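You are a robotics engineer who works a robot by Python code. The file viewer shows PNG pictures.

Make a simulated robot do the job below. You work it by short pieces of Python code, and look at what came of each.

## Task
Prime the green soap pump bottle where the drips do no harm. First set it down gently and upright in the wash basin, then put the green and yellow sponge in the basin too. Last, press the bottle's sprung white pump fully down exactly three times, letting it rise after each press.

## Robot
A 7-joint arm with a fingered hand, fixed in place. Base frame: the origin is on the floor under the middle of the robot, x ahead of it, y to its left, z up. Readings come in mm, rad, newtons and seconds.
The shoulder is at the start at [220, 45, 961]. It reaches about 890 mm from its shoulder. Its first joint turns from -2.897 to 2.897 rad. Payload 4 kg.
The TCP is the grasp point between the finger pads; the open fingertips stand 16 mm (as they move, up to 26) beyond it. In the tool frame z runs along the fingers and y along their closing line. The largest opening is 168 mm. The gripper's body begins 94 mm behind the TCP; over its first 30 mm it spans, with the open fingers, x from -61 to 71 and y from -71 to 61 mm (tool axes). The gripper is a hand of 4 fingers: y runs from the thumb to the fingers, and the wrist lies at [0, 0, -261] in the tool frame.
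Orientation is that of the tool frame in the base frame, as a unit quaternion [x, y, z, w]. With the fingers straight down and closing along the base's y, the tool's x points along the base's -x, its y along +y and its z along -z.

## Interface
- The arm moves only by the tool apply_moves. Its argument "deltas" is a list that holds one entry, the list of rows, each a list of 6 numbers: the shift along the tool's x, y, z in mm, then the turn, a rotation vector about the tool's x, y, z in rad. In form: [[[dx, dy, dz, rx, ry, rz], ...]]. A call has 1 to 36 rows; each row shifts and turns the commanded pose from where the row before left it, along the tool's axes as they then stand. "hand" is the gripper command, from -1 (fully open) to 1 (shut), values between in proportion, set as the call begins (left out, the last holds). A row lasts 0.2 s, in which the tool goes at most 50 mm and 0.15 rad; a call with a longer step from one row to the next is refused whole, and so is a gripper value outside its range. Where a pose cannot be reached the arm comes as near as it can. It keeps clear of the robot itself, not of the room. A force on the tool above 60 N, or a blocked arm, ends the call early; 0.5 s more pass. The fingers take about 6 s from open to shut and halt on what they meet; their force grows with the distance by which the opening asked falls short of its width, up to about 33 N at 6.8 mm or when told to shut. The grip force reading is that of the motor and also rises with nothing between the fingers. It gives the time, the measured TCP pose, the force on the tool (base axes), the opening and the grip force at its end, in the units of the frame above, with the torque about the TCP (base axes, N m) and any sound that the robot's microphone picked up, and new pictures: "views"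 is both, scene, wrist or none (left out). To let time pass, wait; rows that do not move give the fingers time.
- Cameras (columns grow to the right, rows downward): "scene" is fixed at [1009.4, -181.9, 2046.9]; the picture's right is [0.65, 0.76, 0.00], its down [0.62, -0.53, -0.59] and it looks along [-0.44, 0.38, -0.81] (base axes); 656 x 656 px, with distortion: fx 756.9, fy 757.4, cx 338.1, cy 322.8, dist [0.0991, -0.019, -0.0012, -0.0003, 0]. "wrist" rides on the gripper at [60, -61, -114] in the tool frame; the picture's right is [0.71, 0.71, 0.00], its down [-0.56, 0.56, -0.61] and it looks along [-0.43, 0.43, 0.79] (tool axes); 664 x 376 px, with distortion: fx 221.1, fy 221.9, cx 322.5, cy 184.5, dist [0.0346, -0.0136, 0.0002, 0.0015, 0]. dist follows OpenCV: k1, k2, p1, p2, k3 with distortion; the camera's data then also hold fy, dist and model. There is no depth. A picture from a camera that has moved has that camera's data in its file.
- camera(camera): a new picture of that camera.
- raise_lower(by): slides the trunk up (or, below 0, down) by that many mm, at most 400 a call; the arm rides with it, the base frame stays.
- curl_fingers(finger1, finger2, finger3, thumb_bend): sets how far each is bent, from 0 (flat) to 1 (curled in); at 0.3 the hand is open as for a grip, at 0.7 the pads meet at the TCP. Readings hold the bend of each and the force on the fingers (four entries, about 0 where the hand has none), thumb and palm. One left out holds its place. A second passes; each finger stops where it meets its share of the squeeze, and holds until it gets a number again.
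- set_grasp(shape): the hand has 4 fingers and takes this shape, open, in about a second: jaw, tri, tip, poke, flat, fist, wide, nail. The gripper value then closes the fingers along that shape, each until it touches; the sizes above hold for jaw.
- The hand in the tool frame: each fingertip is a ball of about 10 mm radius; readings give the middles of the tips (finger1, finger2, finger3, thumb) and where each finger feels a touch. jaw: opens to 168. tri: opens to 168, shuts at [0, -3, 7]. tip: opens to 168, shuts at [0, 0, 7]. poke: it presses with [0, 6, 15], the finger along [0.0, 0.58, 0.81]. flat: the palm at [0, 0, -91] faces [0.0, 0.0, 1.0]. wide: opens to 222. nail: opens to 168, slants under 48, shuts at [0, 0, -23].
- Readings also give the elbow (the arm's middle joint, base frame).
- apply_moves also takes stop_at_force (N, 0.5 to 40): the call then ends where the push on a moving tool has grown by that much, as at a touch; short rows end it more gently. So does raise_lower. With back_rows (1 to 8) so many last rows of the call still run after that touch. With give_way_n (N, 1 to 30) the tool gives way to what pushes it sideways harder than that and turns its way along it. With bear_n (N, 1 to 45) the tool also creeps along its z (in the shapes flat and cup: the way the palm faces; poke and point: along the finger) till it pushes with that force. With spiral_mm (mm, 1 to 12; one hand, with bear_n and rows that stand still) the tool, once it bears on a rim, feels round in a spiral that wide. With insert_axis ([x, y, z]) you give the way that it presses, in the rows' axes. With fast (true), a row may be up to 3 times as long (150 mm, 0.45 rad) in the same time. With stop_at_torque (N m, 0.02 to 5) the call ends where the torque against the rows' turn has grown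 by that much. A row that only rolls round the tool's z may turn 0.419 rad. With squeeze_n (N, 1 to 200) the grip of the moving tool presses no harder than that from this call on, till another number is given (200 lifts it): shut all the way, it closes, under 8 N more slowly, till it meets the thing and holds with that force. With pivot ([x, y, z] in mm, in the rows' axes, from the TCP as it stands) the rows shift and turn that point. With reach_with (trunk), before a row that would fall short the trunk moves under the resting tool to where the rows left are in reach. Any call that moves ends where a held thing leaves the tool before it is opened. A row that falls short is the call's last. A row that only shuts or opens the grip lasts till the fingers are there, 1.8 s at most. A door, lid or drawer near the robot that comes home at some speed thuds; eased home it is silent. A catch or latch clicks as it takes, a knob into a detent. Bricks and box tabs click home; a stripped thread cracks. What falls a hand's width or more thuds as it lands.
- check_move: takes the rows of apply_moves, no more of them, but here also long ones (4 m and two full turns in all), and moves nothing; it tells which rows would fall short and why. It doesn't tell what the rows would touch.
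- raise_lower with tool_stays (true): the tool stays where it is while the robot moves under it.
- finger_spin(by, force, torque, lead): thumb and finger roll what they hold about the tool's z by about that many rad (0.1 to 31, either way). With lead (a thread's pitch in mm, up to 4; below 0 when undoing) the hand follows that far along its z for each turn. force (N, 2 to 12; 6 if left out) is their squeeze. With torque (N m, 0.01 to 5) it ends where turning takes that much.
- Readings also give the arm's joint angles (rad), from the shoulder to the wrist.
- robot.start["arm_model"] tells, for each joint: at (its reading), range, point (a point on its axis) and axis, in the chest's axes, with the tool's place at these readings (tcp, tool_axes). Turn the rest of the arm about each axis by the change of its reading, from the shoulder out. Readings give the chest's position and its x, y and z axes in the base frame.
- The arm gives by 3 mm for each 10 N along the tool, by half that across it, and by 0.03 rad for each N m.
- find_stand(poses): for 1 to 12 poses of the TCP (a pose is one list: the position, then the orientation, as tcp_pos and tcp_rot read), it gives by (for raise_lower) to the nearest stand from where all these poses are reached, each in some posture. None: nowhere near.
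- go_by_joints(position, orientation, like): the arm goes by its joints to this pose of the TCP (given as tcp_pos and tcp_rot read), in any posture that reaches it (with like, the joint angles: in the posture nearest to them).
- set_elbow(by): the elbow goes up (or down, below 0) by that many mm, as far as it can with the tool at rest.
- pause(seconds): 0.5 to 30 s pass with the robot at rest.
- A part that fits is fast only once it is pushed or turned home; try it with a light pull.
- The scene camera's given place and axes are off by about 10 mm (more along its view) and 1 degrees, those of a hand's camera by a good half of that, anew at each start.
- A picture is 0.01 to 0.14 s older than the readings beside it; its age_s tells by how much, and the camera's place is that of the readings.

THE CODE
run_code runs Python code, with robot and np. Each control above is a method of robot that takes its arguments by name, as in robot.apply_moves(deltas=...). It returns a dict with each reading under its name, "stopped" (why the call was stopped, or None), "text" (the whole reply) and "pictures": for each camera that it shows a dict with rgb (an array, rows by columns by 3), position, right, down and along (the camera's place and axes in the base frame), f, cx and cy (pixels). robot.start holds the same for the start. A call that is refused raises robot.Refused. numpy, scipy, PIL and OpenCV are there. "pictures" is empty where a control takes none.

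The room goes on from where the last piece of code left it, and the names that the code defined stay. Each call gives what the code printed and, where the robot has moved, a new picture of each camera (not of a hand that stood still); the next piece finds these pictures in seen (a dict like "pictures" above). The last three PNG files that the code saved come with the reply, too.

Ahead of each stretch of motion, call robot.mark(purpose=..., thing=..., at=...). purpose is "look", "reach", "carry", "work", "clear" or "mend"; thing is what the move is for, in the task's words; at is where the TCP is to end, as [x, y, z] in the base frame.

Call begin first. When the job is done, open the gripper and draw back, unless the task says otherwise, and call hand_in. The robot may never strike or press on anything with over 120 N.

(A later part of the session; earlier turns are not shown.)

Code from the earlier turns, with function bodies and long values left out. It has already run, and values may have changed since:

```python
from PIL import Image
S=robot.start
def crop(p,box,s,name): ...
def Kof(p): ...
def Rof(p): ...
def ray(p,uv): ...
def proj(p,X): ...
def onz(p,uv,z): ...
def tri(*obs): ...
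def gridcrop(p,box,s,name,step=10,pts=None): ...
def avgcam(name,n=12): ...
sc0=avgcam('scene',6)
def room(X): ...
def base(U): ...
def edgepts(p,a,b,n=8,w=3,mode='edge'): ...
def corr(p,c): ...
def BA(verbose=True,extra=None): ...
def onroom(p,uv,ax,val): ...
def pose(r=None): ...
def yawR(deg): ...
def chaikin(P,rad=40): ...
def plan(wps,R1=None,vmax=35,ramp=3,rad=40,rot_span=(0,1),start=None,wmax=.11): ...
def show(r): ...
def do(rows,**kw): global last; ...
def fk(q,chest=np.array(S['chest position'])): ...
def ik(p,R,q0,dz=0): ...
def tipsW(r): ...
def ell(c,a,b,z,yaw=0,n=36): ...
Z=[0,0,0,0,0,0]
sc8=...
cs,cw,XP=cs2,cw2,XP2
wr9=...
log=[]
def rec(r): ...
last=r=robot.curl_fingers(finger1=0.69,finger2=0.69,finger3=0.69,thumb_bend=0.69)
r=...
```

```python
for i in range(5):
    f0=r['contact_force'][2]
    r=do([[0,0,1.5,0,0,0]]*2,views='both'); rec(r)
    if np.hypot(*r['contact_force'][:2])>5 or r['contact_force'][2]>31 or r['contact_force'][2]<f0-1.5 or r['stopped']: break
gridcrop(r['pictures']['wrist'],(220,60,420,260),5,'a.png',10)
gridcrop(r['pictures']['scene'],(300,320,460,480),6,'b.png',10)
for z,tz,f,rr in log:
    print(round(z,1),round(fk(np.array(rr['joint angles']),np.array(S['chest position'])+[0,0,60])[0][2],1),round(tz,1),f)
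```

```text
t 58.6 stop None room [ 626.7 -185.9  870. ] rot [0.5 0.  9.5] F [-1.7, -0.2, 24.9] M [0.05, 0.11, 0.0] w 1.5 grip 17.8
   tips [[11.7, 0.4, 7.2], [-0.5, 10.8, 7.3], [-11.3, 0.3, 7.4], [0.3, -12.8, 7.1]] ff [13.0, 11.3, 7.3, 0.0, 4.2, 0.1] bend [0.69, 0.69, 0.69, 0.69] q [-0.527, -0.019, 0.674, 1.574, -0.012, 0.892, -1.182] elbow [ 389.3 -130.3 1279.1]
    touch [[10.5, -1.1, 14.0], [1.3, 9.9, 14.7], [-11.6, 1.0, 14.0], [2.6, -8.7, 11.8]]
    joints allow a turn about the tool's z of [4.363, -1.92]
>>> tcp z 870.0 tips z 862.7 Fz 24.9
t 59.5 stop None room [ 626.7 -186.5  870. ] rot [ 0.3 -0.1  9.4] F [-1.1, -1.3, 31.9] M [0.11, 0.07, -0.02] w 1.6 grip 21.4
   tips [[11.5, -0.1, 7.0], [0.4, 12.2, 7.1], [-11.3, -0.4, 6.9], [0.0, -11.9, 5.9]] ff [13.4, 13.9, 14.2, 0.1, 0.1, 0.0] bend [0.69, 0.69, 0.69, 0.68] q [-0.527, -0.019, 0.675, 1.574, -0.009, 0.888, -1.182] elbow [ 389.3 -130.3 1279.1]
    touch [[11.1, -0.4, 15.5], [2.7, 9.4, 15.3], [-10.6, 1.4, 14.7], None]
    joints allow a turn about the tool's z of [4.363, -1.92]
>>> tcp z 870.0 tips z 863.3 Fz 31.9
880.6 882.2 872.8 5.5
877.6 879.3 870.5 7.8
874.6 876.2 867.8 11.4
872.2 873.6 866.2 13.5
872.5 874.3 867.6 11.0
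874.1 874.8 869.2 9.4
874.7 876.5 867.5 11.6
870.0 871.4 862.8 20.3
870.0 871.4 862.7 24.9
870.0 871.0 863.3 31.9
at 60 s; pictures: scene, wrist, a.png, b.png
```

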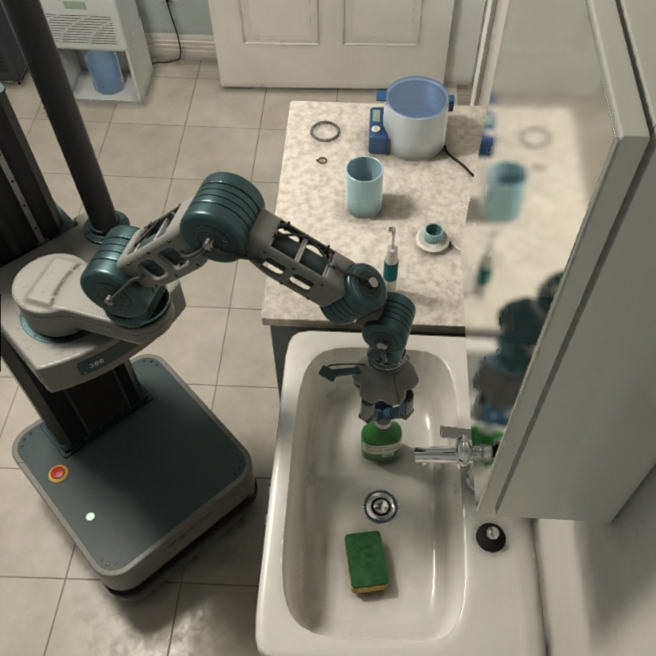

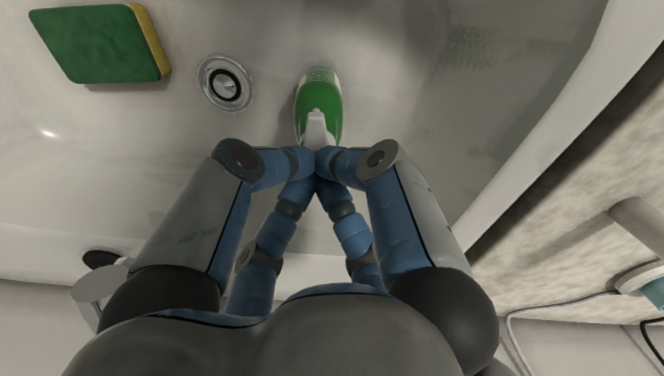

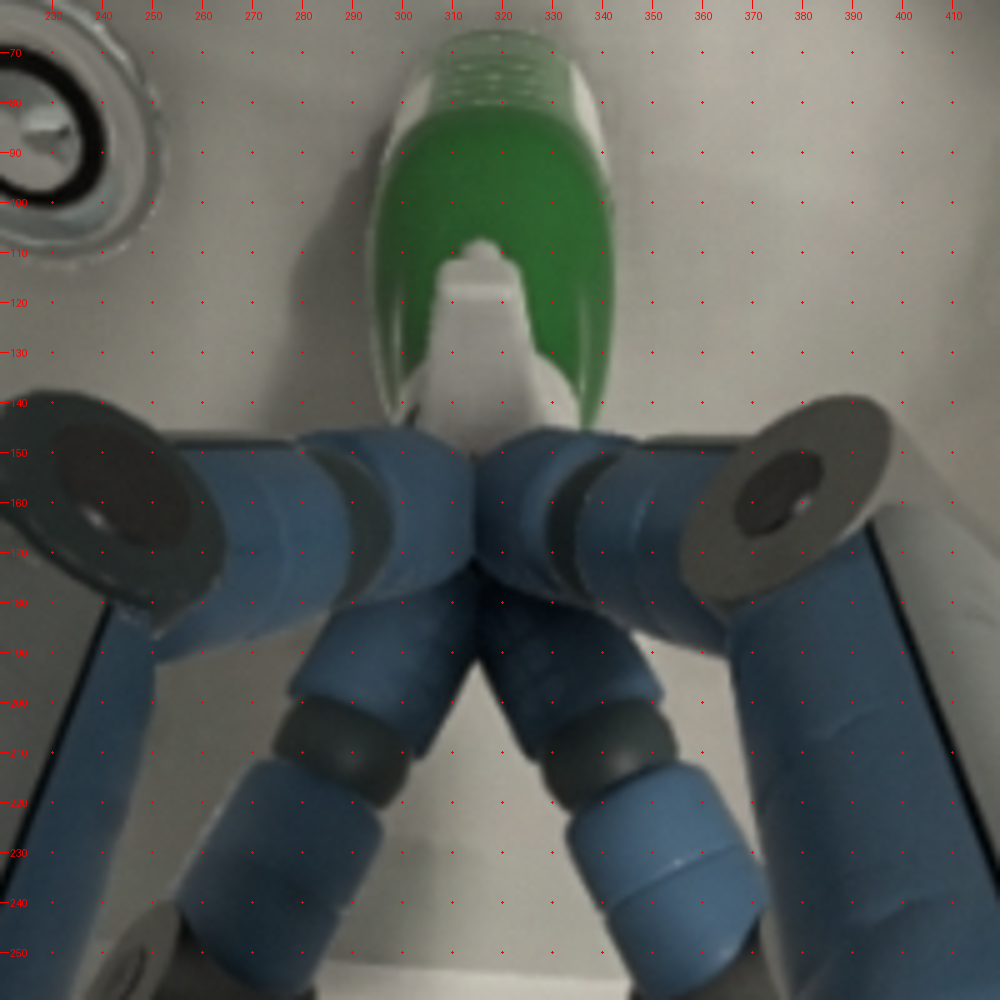

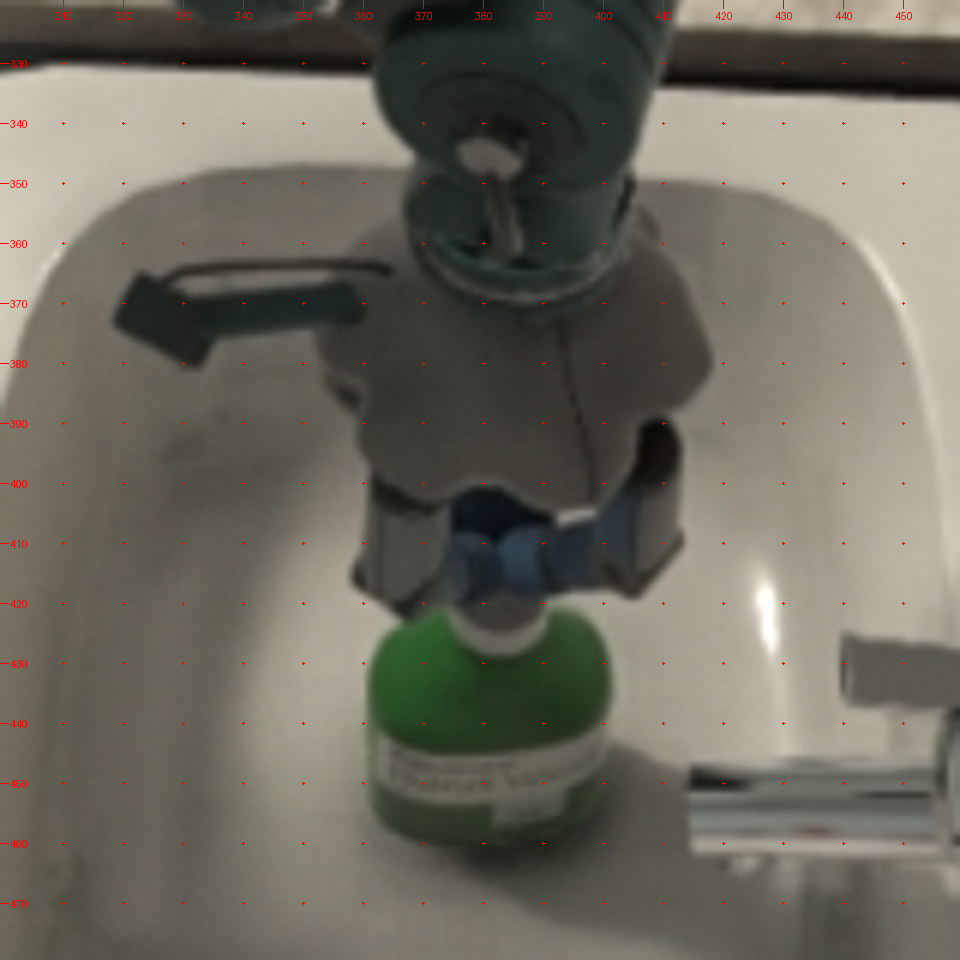

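```python
wdown1=r['pictures']['wrist']
robot.mark(purpose='work',thing="bottle's white pump",at=base([627.5,-186.5,890]).tolist())
r=do([[0,0,-d,0,0,0] for d in [4,7,8,7,4]]+[Z,Z],views='both'); rec(r)
def nozzle_overlay(r,name):
    p=r['pictures']['wrist']
    gridcrop(p,(280,60,360,160),10,name,10,proj(corr(p,cw),base(np.array([[592.5,-191.4,864.5],[592.5,-191.4,852.5]]))))
nozzle_overlay(r,'a.png')
gridcrop(wr9,(280,60,360,160),10,'c.png',10,proj(corr(wr9,cw),base(np.array([[592.5,-191.4,864.5],[592.5,-191.4,852.5]]))))
gridcrop(r['pictures']['scene'],(300,320,460,480),6,'b.png',10)
```

```text
t 60.9 stop stopped in row 5: the held thing left the tool; the commanded pose is now the measured one room [ 627.8 -186.5  885.2] rot [0.2 0.3 9.3] F [0.5, 0.6, 0.7] M [0.02, -0.03, 0.0] w 2.5 grip 0.0
   tips [[11.3, -0.5, 7.6], [0.4, 12.2, 7.1], [-12.3, 0.1, 7.8], [-0.2, -12.0, 7.1]] ff [0.0, 0.1, 0.1, 0.0, 0.1, 0.0] bend [0.68, 0.68, 0.69, 0.69] q [-0.524, -0.023, 0.642, 1.569, -0.009, 0.934, -1.18] elbow [ 384.1 -125.9 1288.5]
    joints allow a turn about the tool's z of [4.363, -1.92]
    stopped in row 5 the held thing left the tool; the commanded pose is now the measured one
>>> tcp z 885.2 tips z 877.8 Fz 0.7
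at 61 s; pictures: scene, wrist, a.png, c.png, b.png
```

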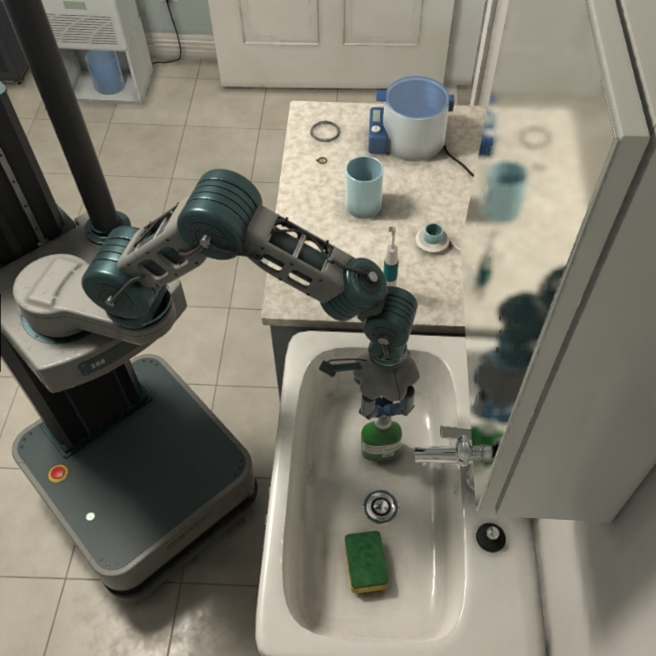

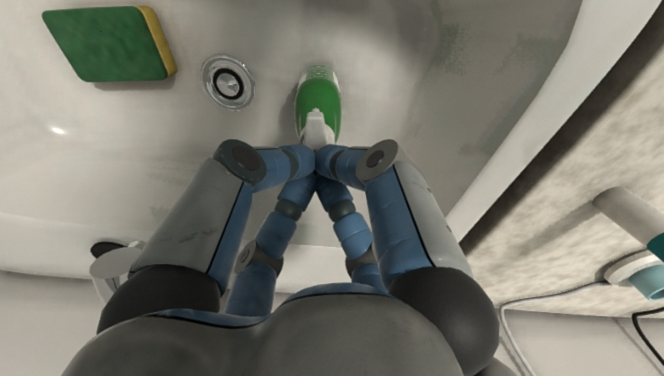

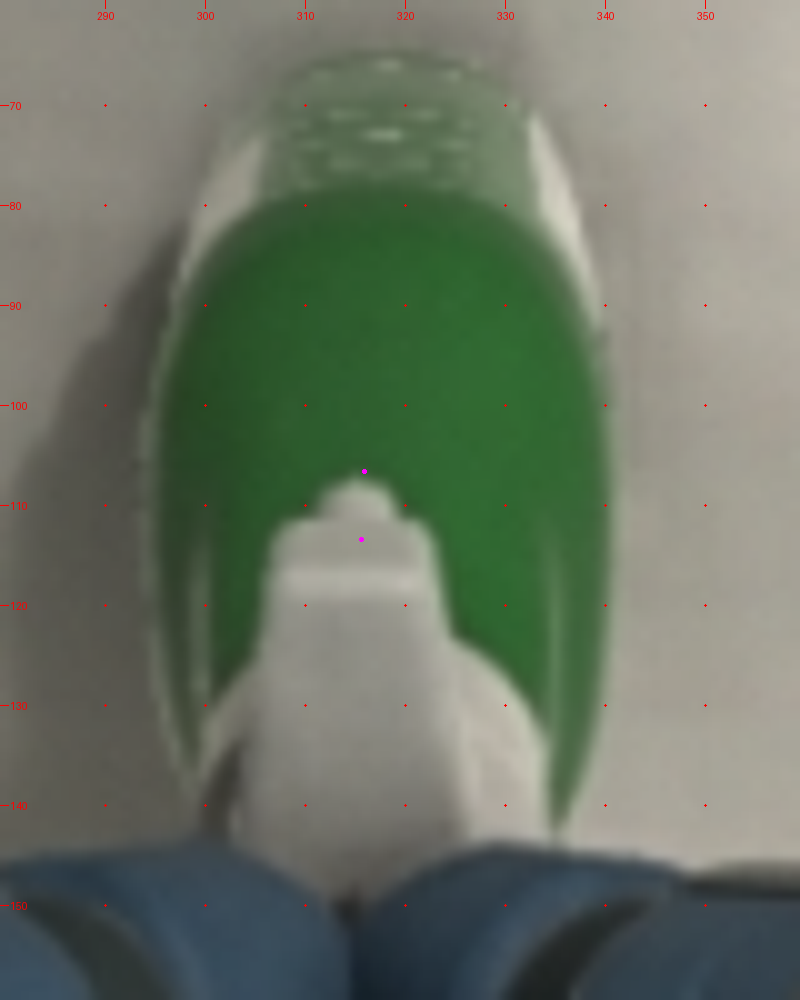

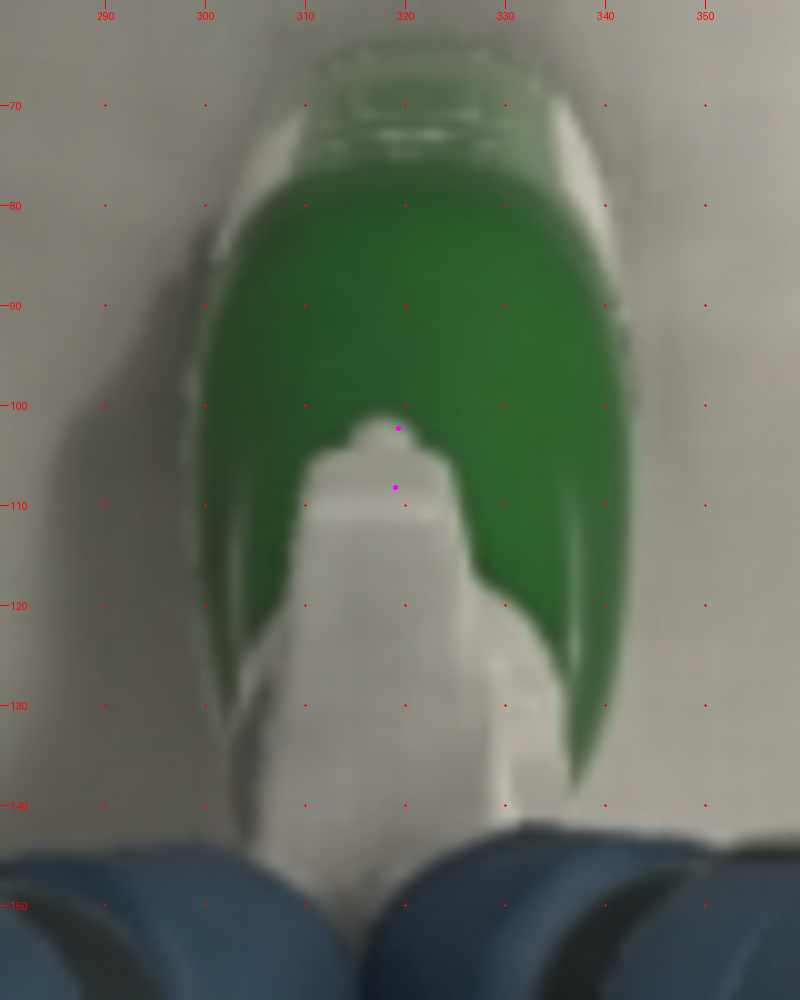

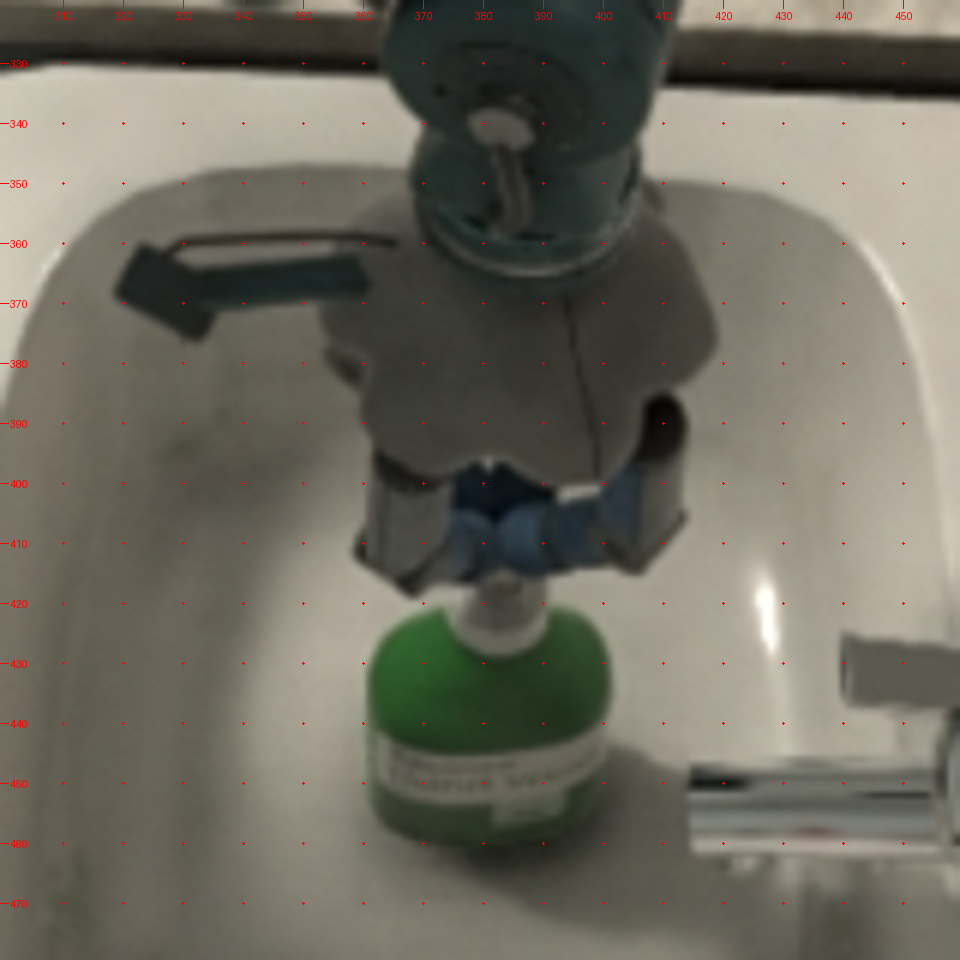

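```python
r=do([[0,0,-4,0,0,0],Z,Z],views='wrist'); rec(r); nozzle_overlay(r,'c.png')
def press():
    robot.mark(purpose='work',thing="bottle's white pump",at=base([627.5,-186.5,870]).tolist())
    D=last['tcp_pos'][2]-860.0
    w_=np.array([3,4.5,4.5,4,3.5,3,2.5,2,2]); w_=w_/w_.sum()*D
    r=do([[0,0,float(d),0,0,0] for d in w_]+[Z,Z],views='both'); rec(r); return r
if r['stopped'] is None:
    r=press()
    gridcrop(r['pictures']['wrist'],(220,60,420,260),5,'a.png',10)
    gridcrop(r['pictures']['scene'],(300,320,460,480),6,'b.png',10)
```

```text
t 62.5 stop None room [ 627.6 -186.6  887.6] rot [0.2 0.3 9.3] F [-1.0, -0.3, 0.7] M [0.0, 0.0, -0.02] w 2.3 grip 0.0
   tips [[11.3, -0.5, 7.6], [0.4, 12.2, 7.1], [-12.3, 0.1, 7.8], [-0.2, -12.0, 7.1]] ff [0.0, 0.0, 0.0, 0.0, 0.0, 0.0] bend [0.68, 0.68, 0.69, 0.69] q [-0.524, -0.023, 0.639, 1.564, -0.01, 0.942, -1.18] elbow [ 381.6 -127.6 1288. ]
    mean force [0.14, -0.02, -0.09]
    joints allow a turn about the tool's z of [4.363, -1.92]
>>> tcp z 887.6 tips z 880.2 Fz 0.7
t 64.8 stop None room [ 629.3 -186.5  871.5] rot [0.6 0.  9.4] F [-1.3, -0.9, 24.8] M [0.08, 0.05, -0.01] w 2.1 grip 15.4
   tips [[11.3, -0.5, 7.6], [0.4, 12.2, 7.1], [-12.2, 0.0, 7.4], [-0.2, -12.0, 7.1]] ff [10.6, 9.4, 10.4, 0.1, 0.0, 0.1] bend [0.69, 0.69, 0.69, 0.69] q [-0.52, -0.026, 0.675, 1.569, -0.012, 0.895, -1.178] elbow [ 388.6 -131.2 1283.7]
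    mean force [-1.7, -1.22, 24.75]
    touch [[10.5, -1.8, 15.6], [-0.1, 10.6, 16.5], [-10.9, 1.1, 16.3], None]
    joints allow a turn about the tool's z of [4.363, -1.92]
>>> tcp z 871.5 tips z 864.2 Fz 24.8
at 65 s; pictures: scene, wrist, c.png, a.png, b.png
```

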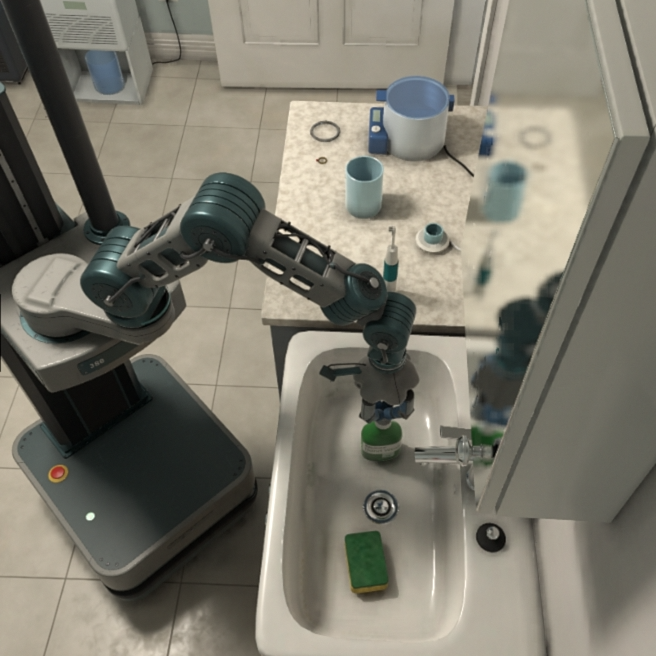

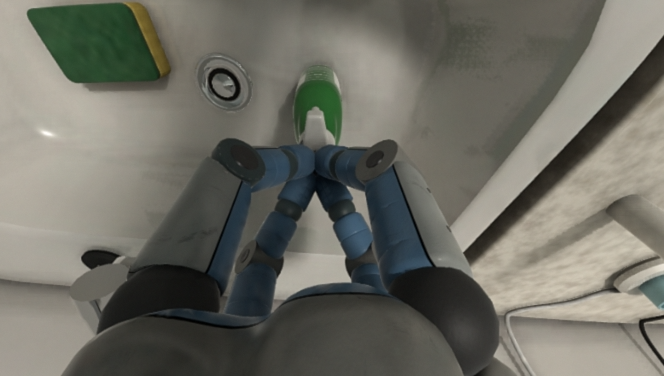

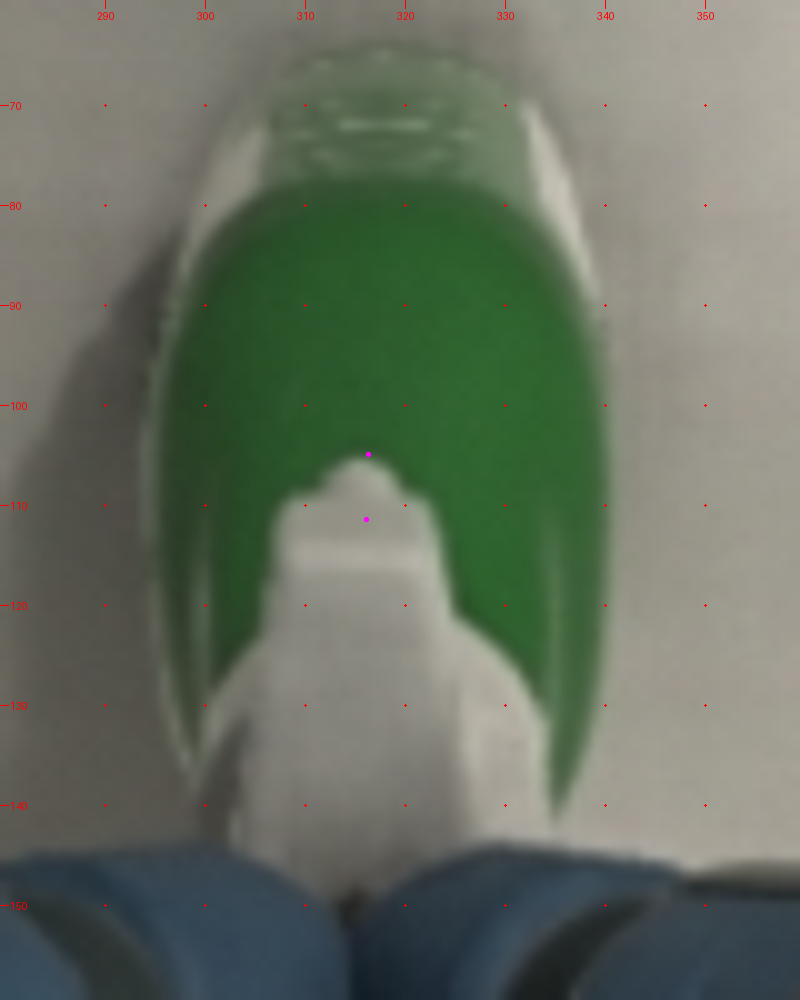

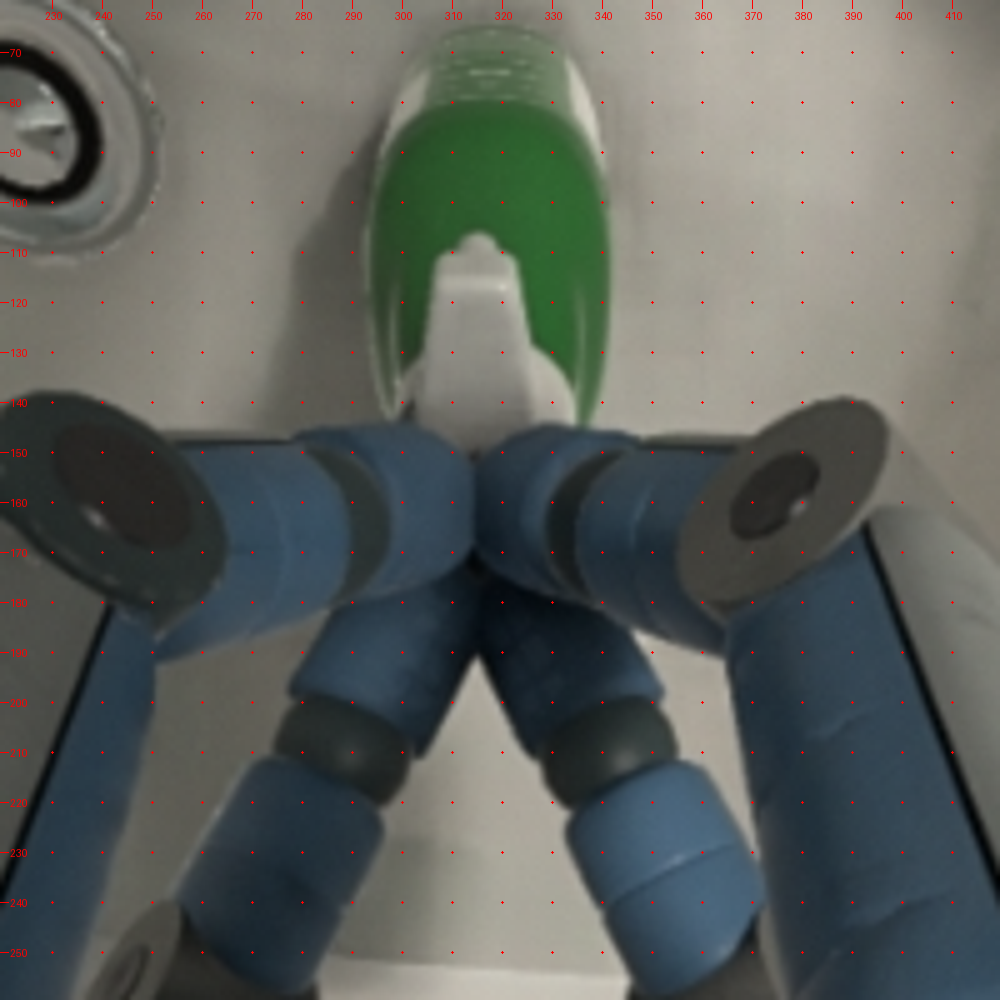

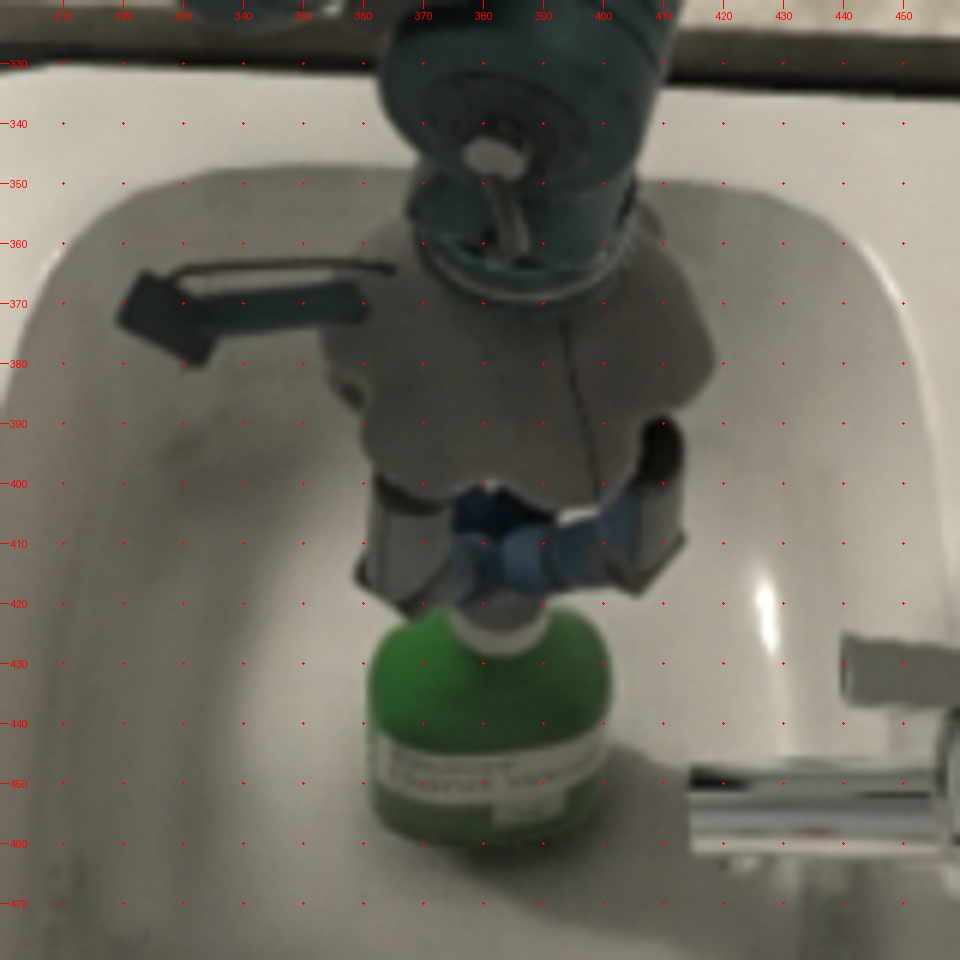

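```python
robot.mark(purpose='work',thing="bottle's white pump",at=base([627.5,-186.5,890]).tolist())
r=do([[0,0,-d,0,0,0] for d in [6,9,9,6]],views='wrist'); rec(r)
if r['tcp_pos'][2]<886:
    r=do([[0,0,-(889-r['tcp_pos'][2]),0,0,0],Z,Z],views='wrist'); rec(r)
else:
    r=do([Z,Z,Z],views='wrist'); rec(r)
nozzle_overlay(r,'c.png')
if abs(r.get('mean force',r['contact_force'])[2])<1.2:
    r=press()
    gridcrop(r['pictures']['wrist'],(220,60,420,260),5,'a.png',10)
    gridcrop(r['pictures']['scene'],(300,320,460,480),6,'b.png',10)
```

```text
t 66.0 stop stopped in row 4: the held thing left the tool; the commanded pose is now the measured one room [ 626.1 -186.7  891.4] rot [0.2 0.3 9.3] F [-0.2, -0.4, 0.2] M [-0.02, 0.03, -0.01] w 2.2 grip 0.1
   tips [[11.5, -0.3, 8.7], [-0.2, 12.3, 7.8], [-12.8, -0.3, 8.5], [-0.2, -12.0, 7.1]] ff [0.0, 0.0, 0.0, 0.1, 0.0, 0.0] bend [0.68, 0.68, 0.68, 0.69] q [-0.517, -0.03, 0.628, 1.569, -0.01, 0.948, -1.18] elbow [ 380.8 -132.6 1287.3]
    joints allow a turn about the tool's z of [4.363, -1.92]
    stopped in row 4 the held thing left the tool; the commanded pose is now the measured one
>>> tcp z 891.4 tips z 883.4 Fz 0.2
t 66.6 stop None room [ 626.1 -187.   891.3] rot [0.2 0.3 9.3] F [-0.7, -0.1, 0.2] M [-0.01, 0.01, 0.0] w 2.2 grip 0.0
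   tips [[11.5, -0.3, 8.7], [-0.2, 12.3, 7.8], [-12.8, -0.3, 8.5], [-0.2, -12.0, 7.1]] ff [0.1, 0.0, 0.1, 0.1, 0.0, 0.1] bend [0.68, 0.68, 0.68, 0.69] q [-0.517, -0.03, 0.63, 1.567, -0.01, 0.948, -1.18] elbow [ 380.8 -132.6 1287.3]
    mean force [-0.07, -0.29, -0.14]
    joints allow a turn about the tool's z of [4.363, -1.92]
>>> tcp z 891.3 tips z 883.3 Fz 0.2
t 68.9 stop None room [ 626.5 -187.   872. ] rot [ 0.8 -0.1  9.4] F [-1.1, -0.5, 29.0] M [0.1, 0.07, -0.02] w 2.2 grip 17.8
   tips [[11.6, 1.0, 6.9], [-0.5, 11.3, 7.6], [-11.5, 0.0, 7.3], [-0.2, -12.0, 7.1]] ff [10.3, 14.8, 10.4, 0.0, 0.0, 0.1] bend [0.69, 0.69, 0.69, 0.69] q [-0.513, -0.033, 0.672, 1.578, -0.016, 0.887, -1.178] elbow [ 389.8 -131.9 1286.5]
    mean force [-1.08, 0.17, 28.31]
    touch [[11.1, -1.5, 15.5], [2.3, 10.5, 16.5], [-10.9, 1.3, 16.2], None]
    joints allow a turn about the tool's z of [4.363, -1.92]
>>> tcp z 872.0 tips z 864.8 Fz 29.0
at 69 s; pictures: scene, wrist, c.png, a.png, b.png
```

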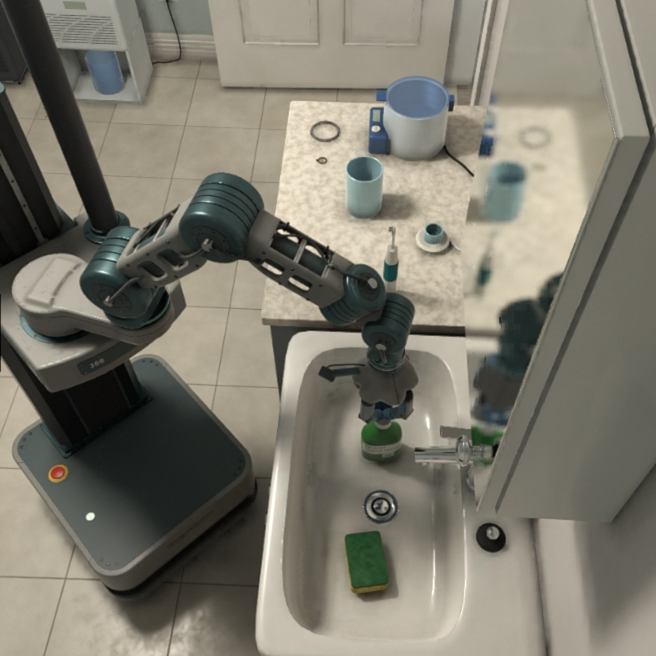

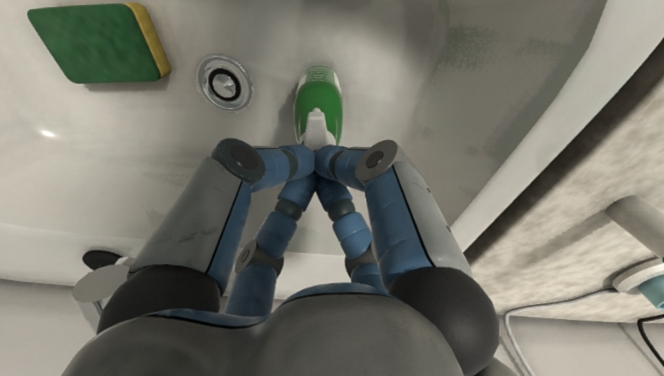

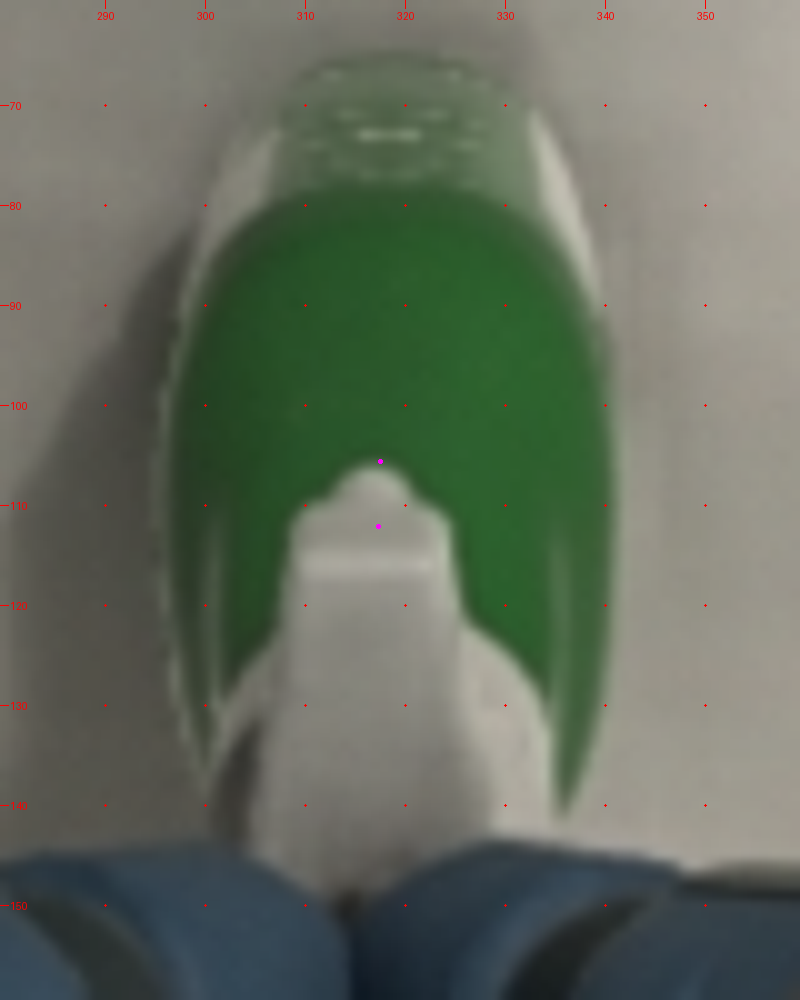

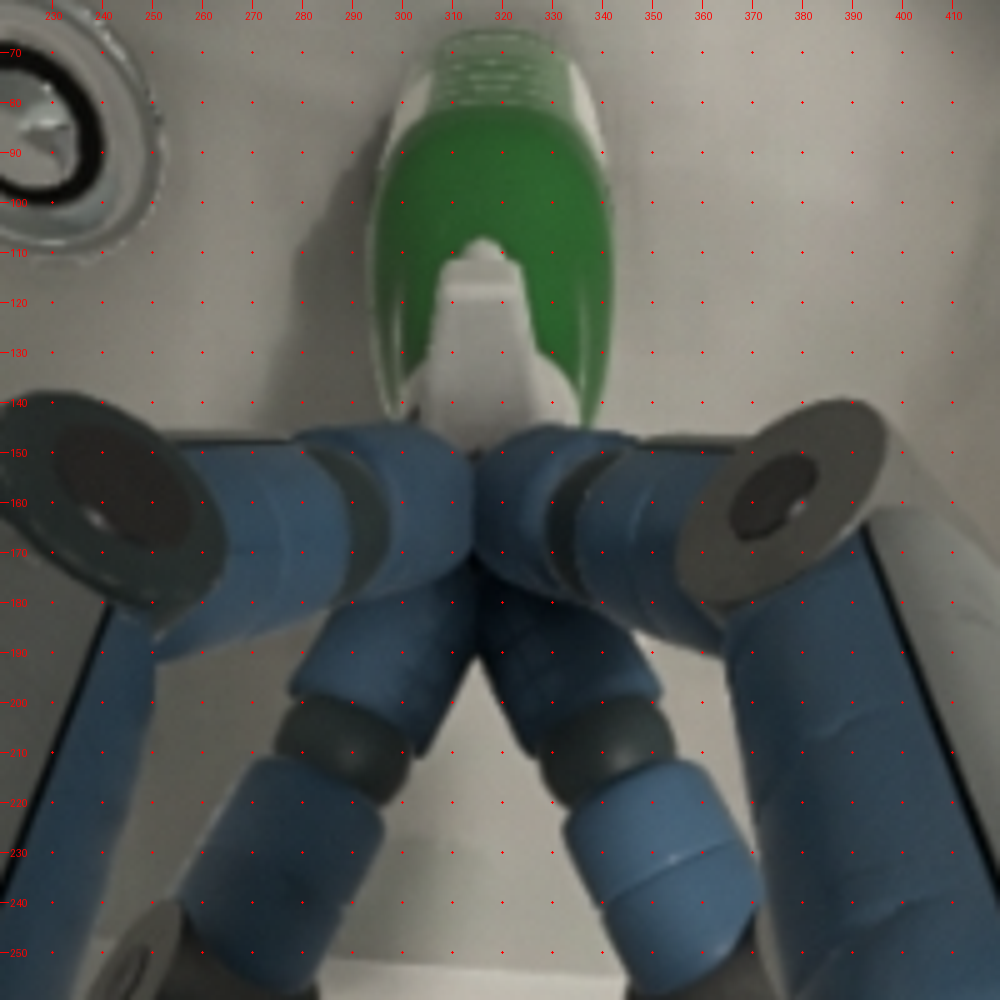

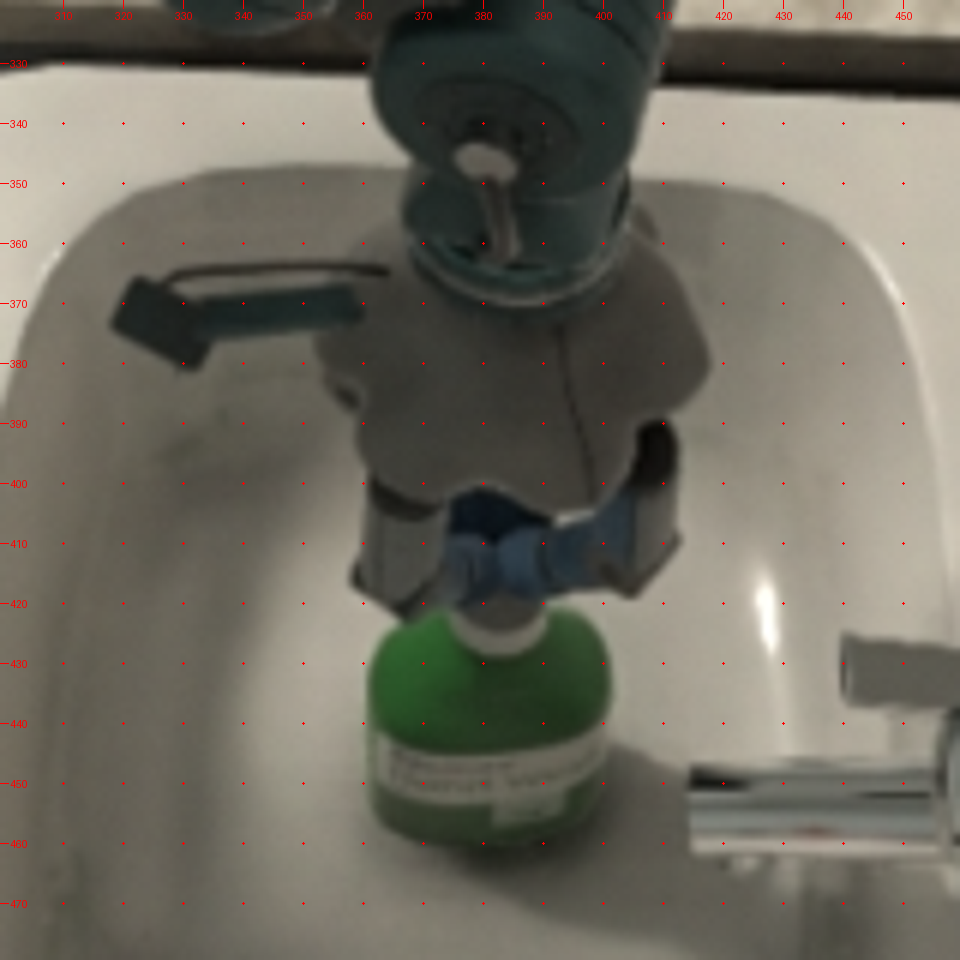

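```python
robot.mark(purpose='work',thing="bottle's white pump",at=base([627.5,-186.5,900]).tolist())
r=do([[0,0,-d,0,0,0] for d in [6,9,12,14]]); rec(r)
tgt=base([490,-175,1060])
if r['tcp_pos'][2]>887:
    robot.mark(purpose='clear',thing="green soap pump bottle",at=tgt.tolist())
    r=do(plan([base([624,-186,950]),tgt],yawR(9),vmax=32,ramp=2),hand=-1,views='both')
scE=avgcam('scene',4)
def side(a,b,box,s,name):
    ims=[Image.fromarray(p['rgb']).crop(box).resize((int((box[2]-box[0])*s),int((box[3]-box[1])*s)),Image.BICUBIC) for p in (a,b)]
    Image.fromarray(np.hstack([np.array(i) for i in ims])).save(name)
side(sc0,scE,(260,60,520,656),2,'a.png'); side(sc8,scE,(340,385,480,480),5,'b.png')
```

```text
t 70.1 stop stopped in row 4: the held thing left the tool; the commanded pose is now the measured one room [ 624.7 -187.3  900. ] rot [0.3 0.3 9.4] F [0.3, -0.2, -0.2] M [0.02, -0.02, 0.01] w 2.4 grip 0.0
   tips [[12.6, -0.6, 8.2], [0.0, 13.0, 7.8], [-11.4, -0.7, 8.5], [-0.2, -12.0, 7.1]] ff [0.0, 0.0, 0.0, 0.0, 0.1, 0.0] bend [0.68, 0.68, 0.68, 0.69] q [-0.51, -0.038, 0.607, 1.569, -0.01, 0.969, -1.176] elbow [ 378.9 -129.8 1295.1]
    joints allow a turn about the tool's z of [4.363, -1.92]
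    stopped in row 4 the held thing left the tool; the commanded pose is now the measured one
>>> tcp z 900.0 tips z 892.1 Fz -0.2
t 72.3 stop None room [ 489.6 -172.7 1059.5] rot [-0.2 -0.1  8.8] F [0.3, -0.5, 0.3] M [-0.01, 0.0, -0.01] w 167.4 grip 0.0
   tips [[93.3, 0.6, 6.3], [0.1, 92.8, 7.1], [-93.1, 0.1, 7.1], [-0.4, -94.3, 7.6]] ff [0.0, 0.0, 0.1, 0.0, 0.1, 0.1] bend [0.3, 0.3, 0.3, 0.3] q [-0.461, -0.072, -0.077, 1.925, 0.019, 1.295, -1.211] elbow [ 216.4  -99.8 1364.9]
    joints allow a turn about the tool's z of [4.538, -1.92]
at 72 s; pictures: scene, wrist, a.png, b.png
```

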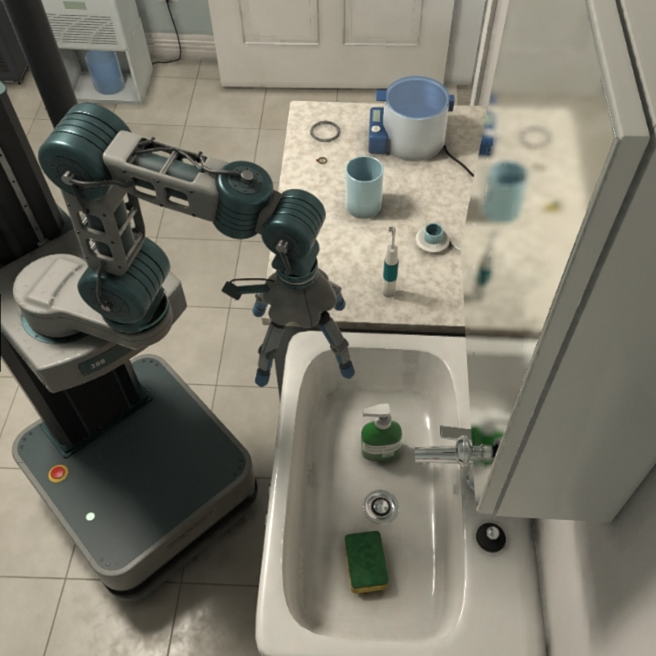

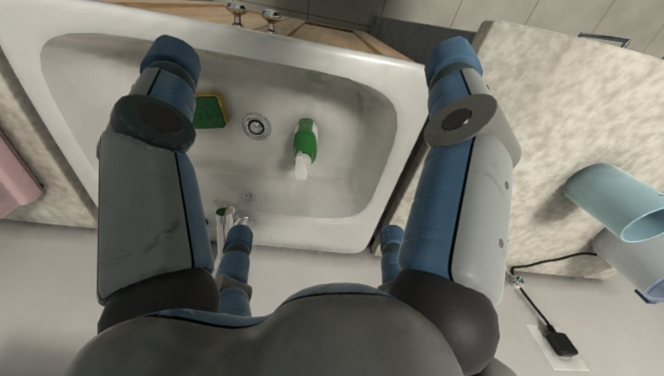

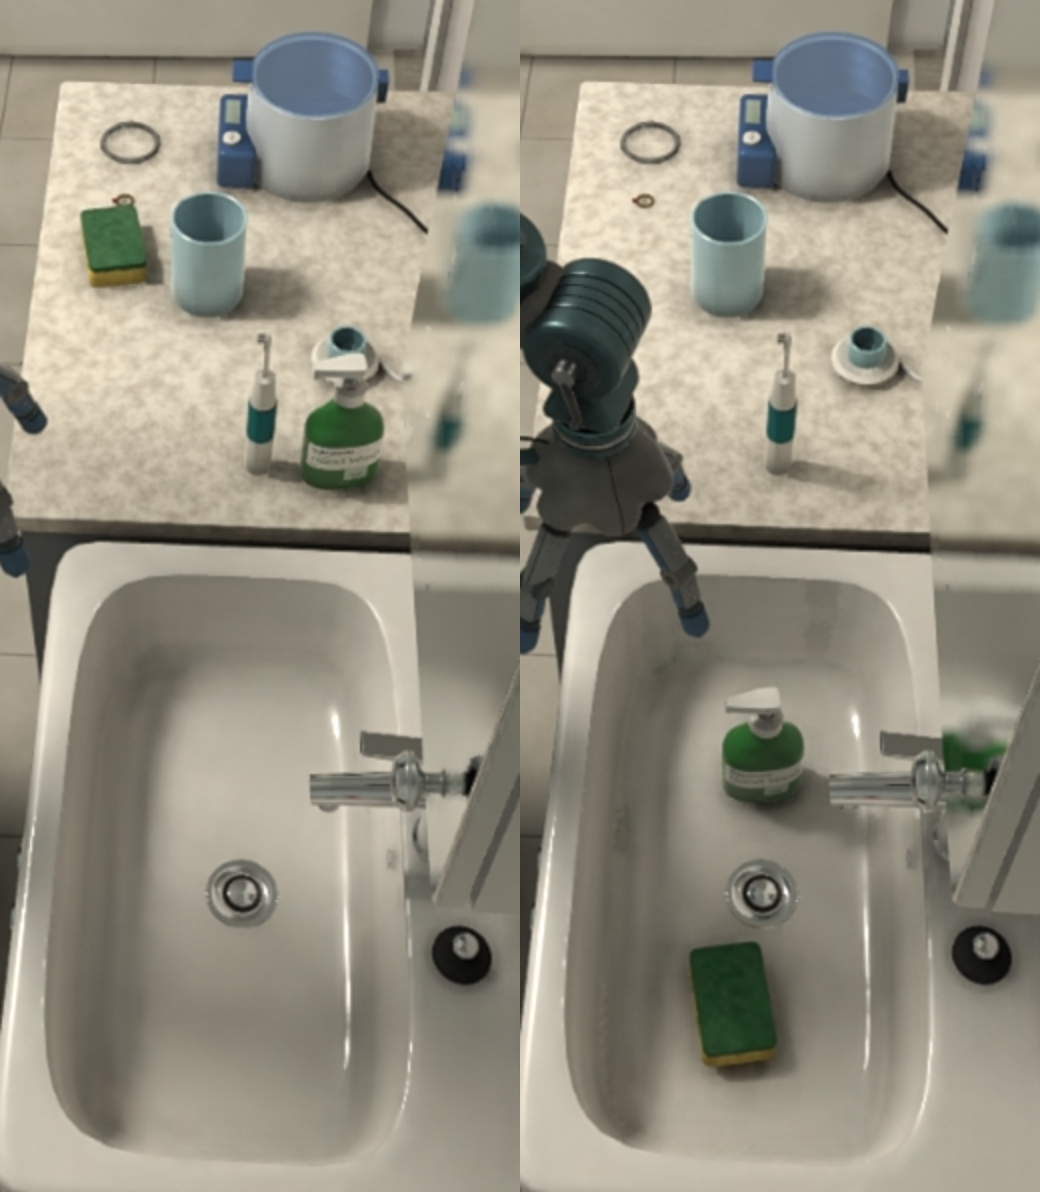

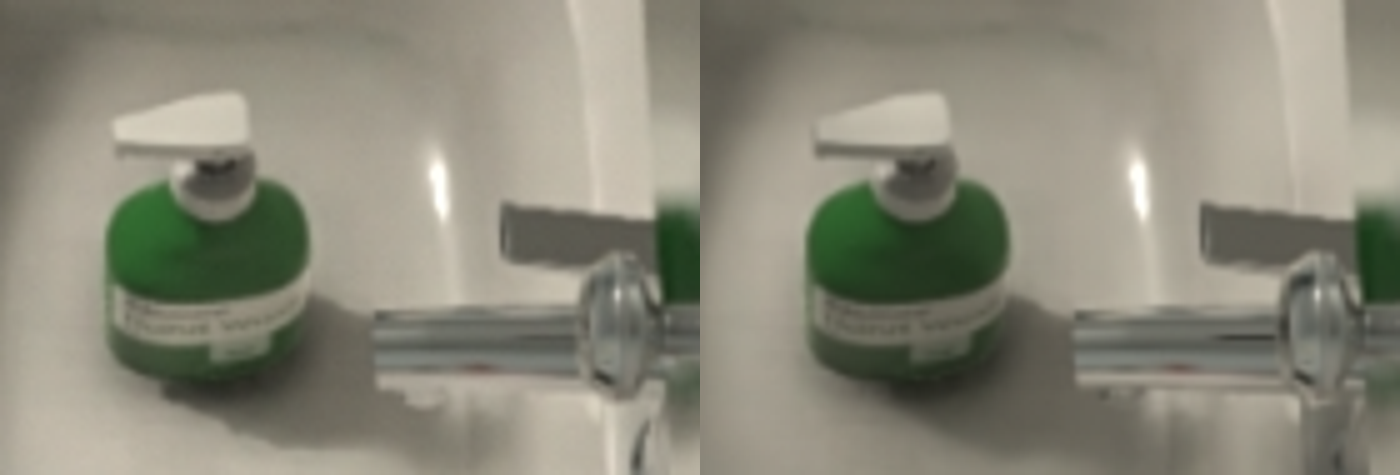

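Request:
hand_in()

```text
Handed in.
```

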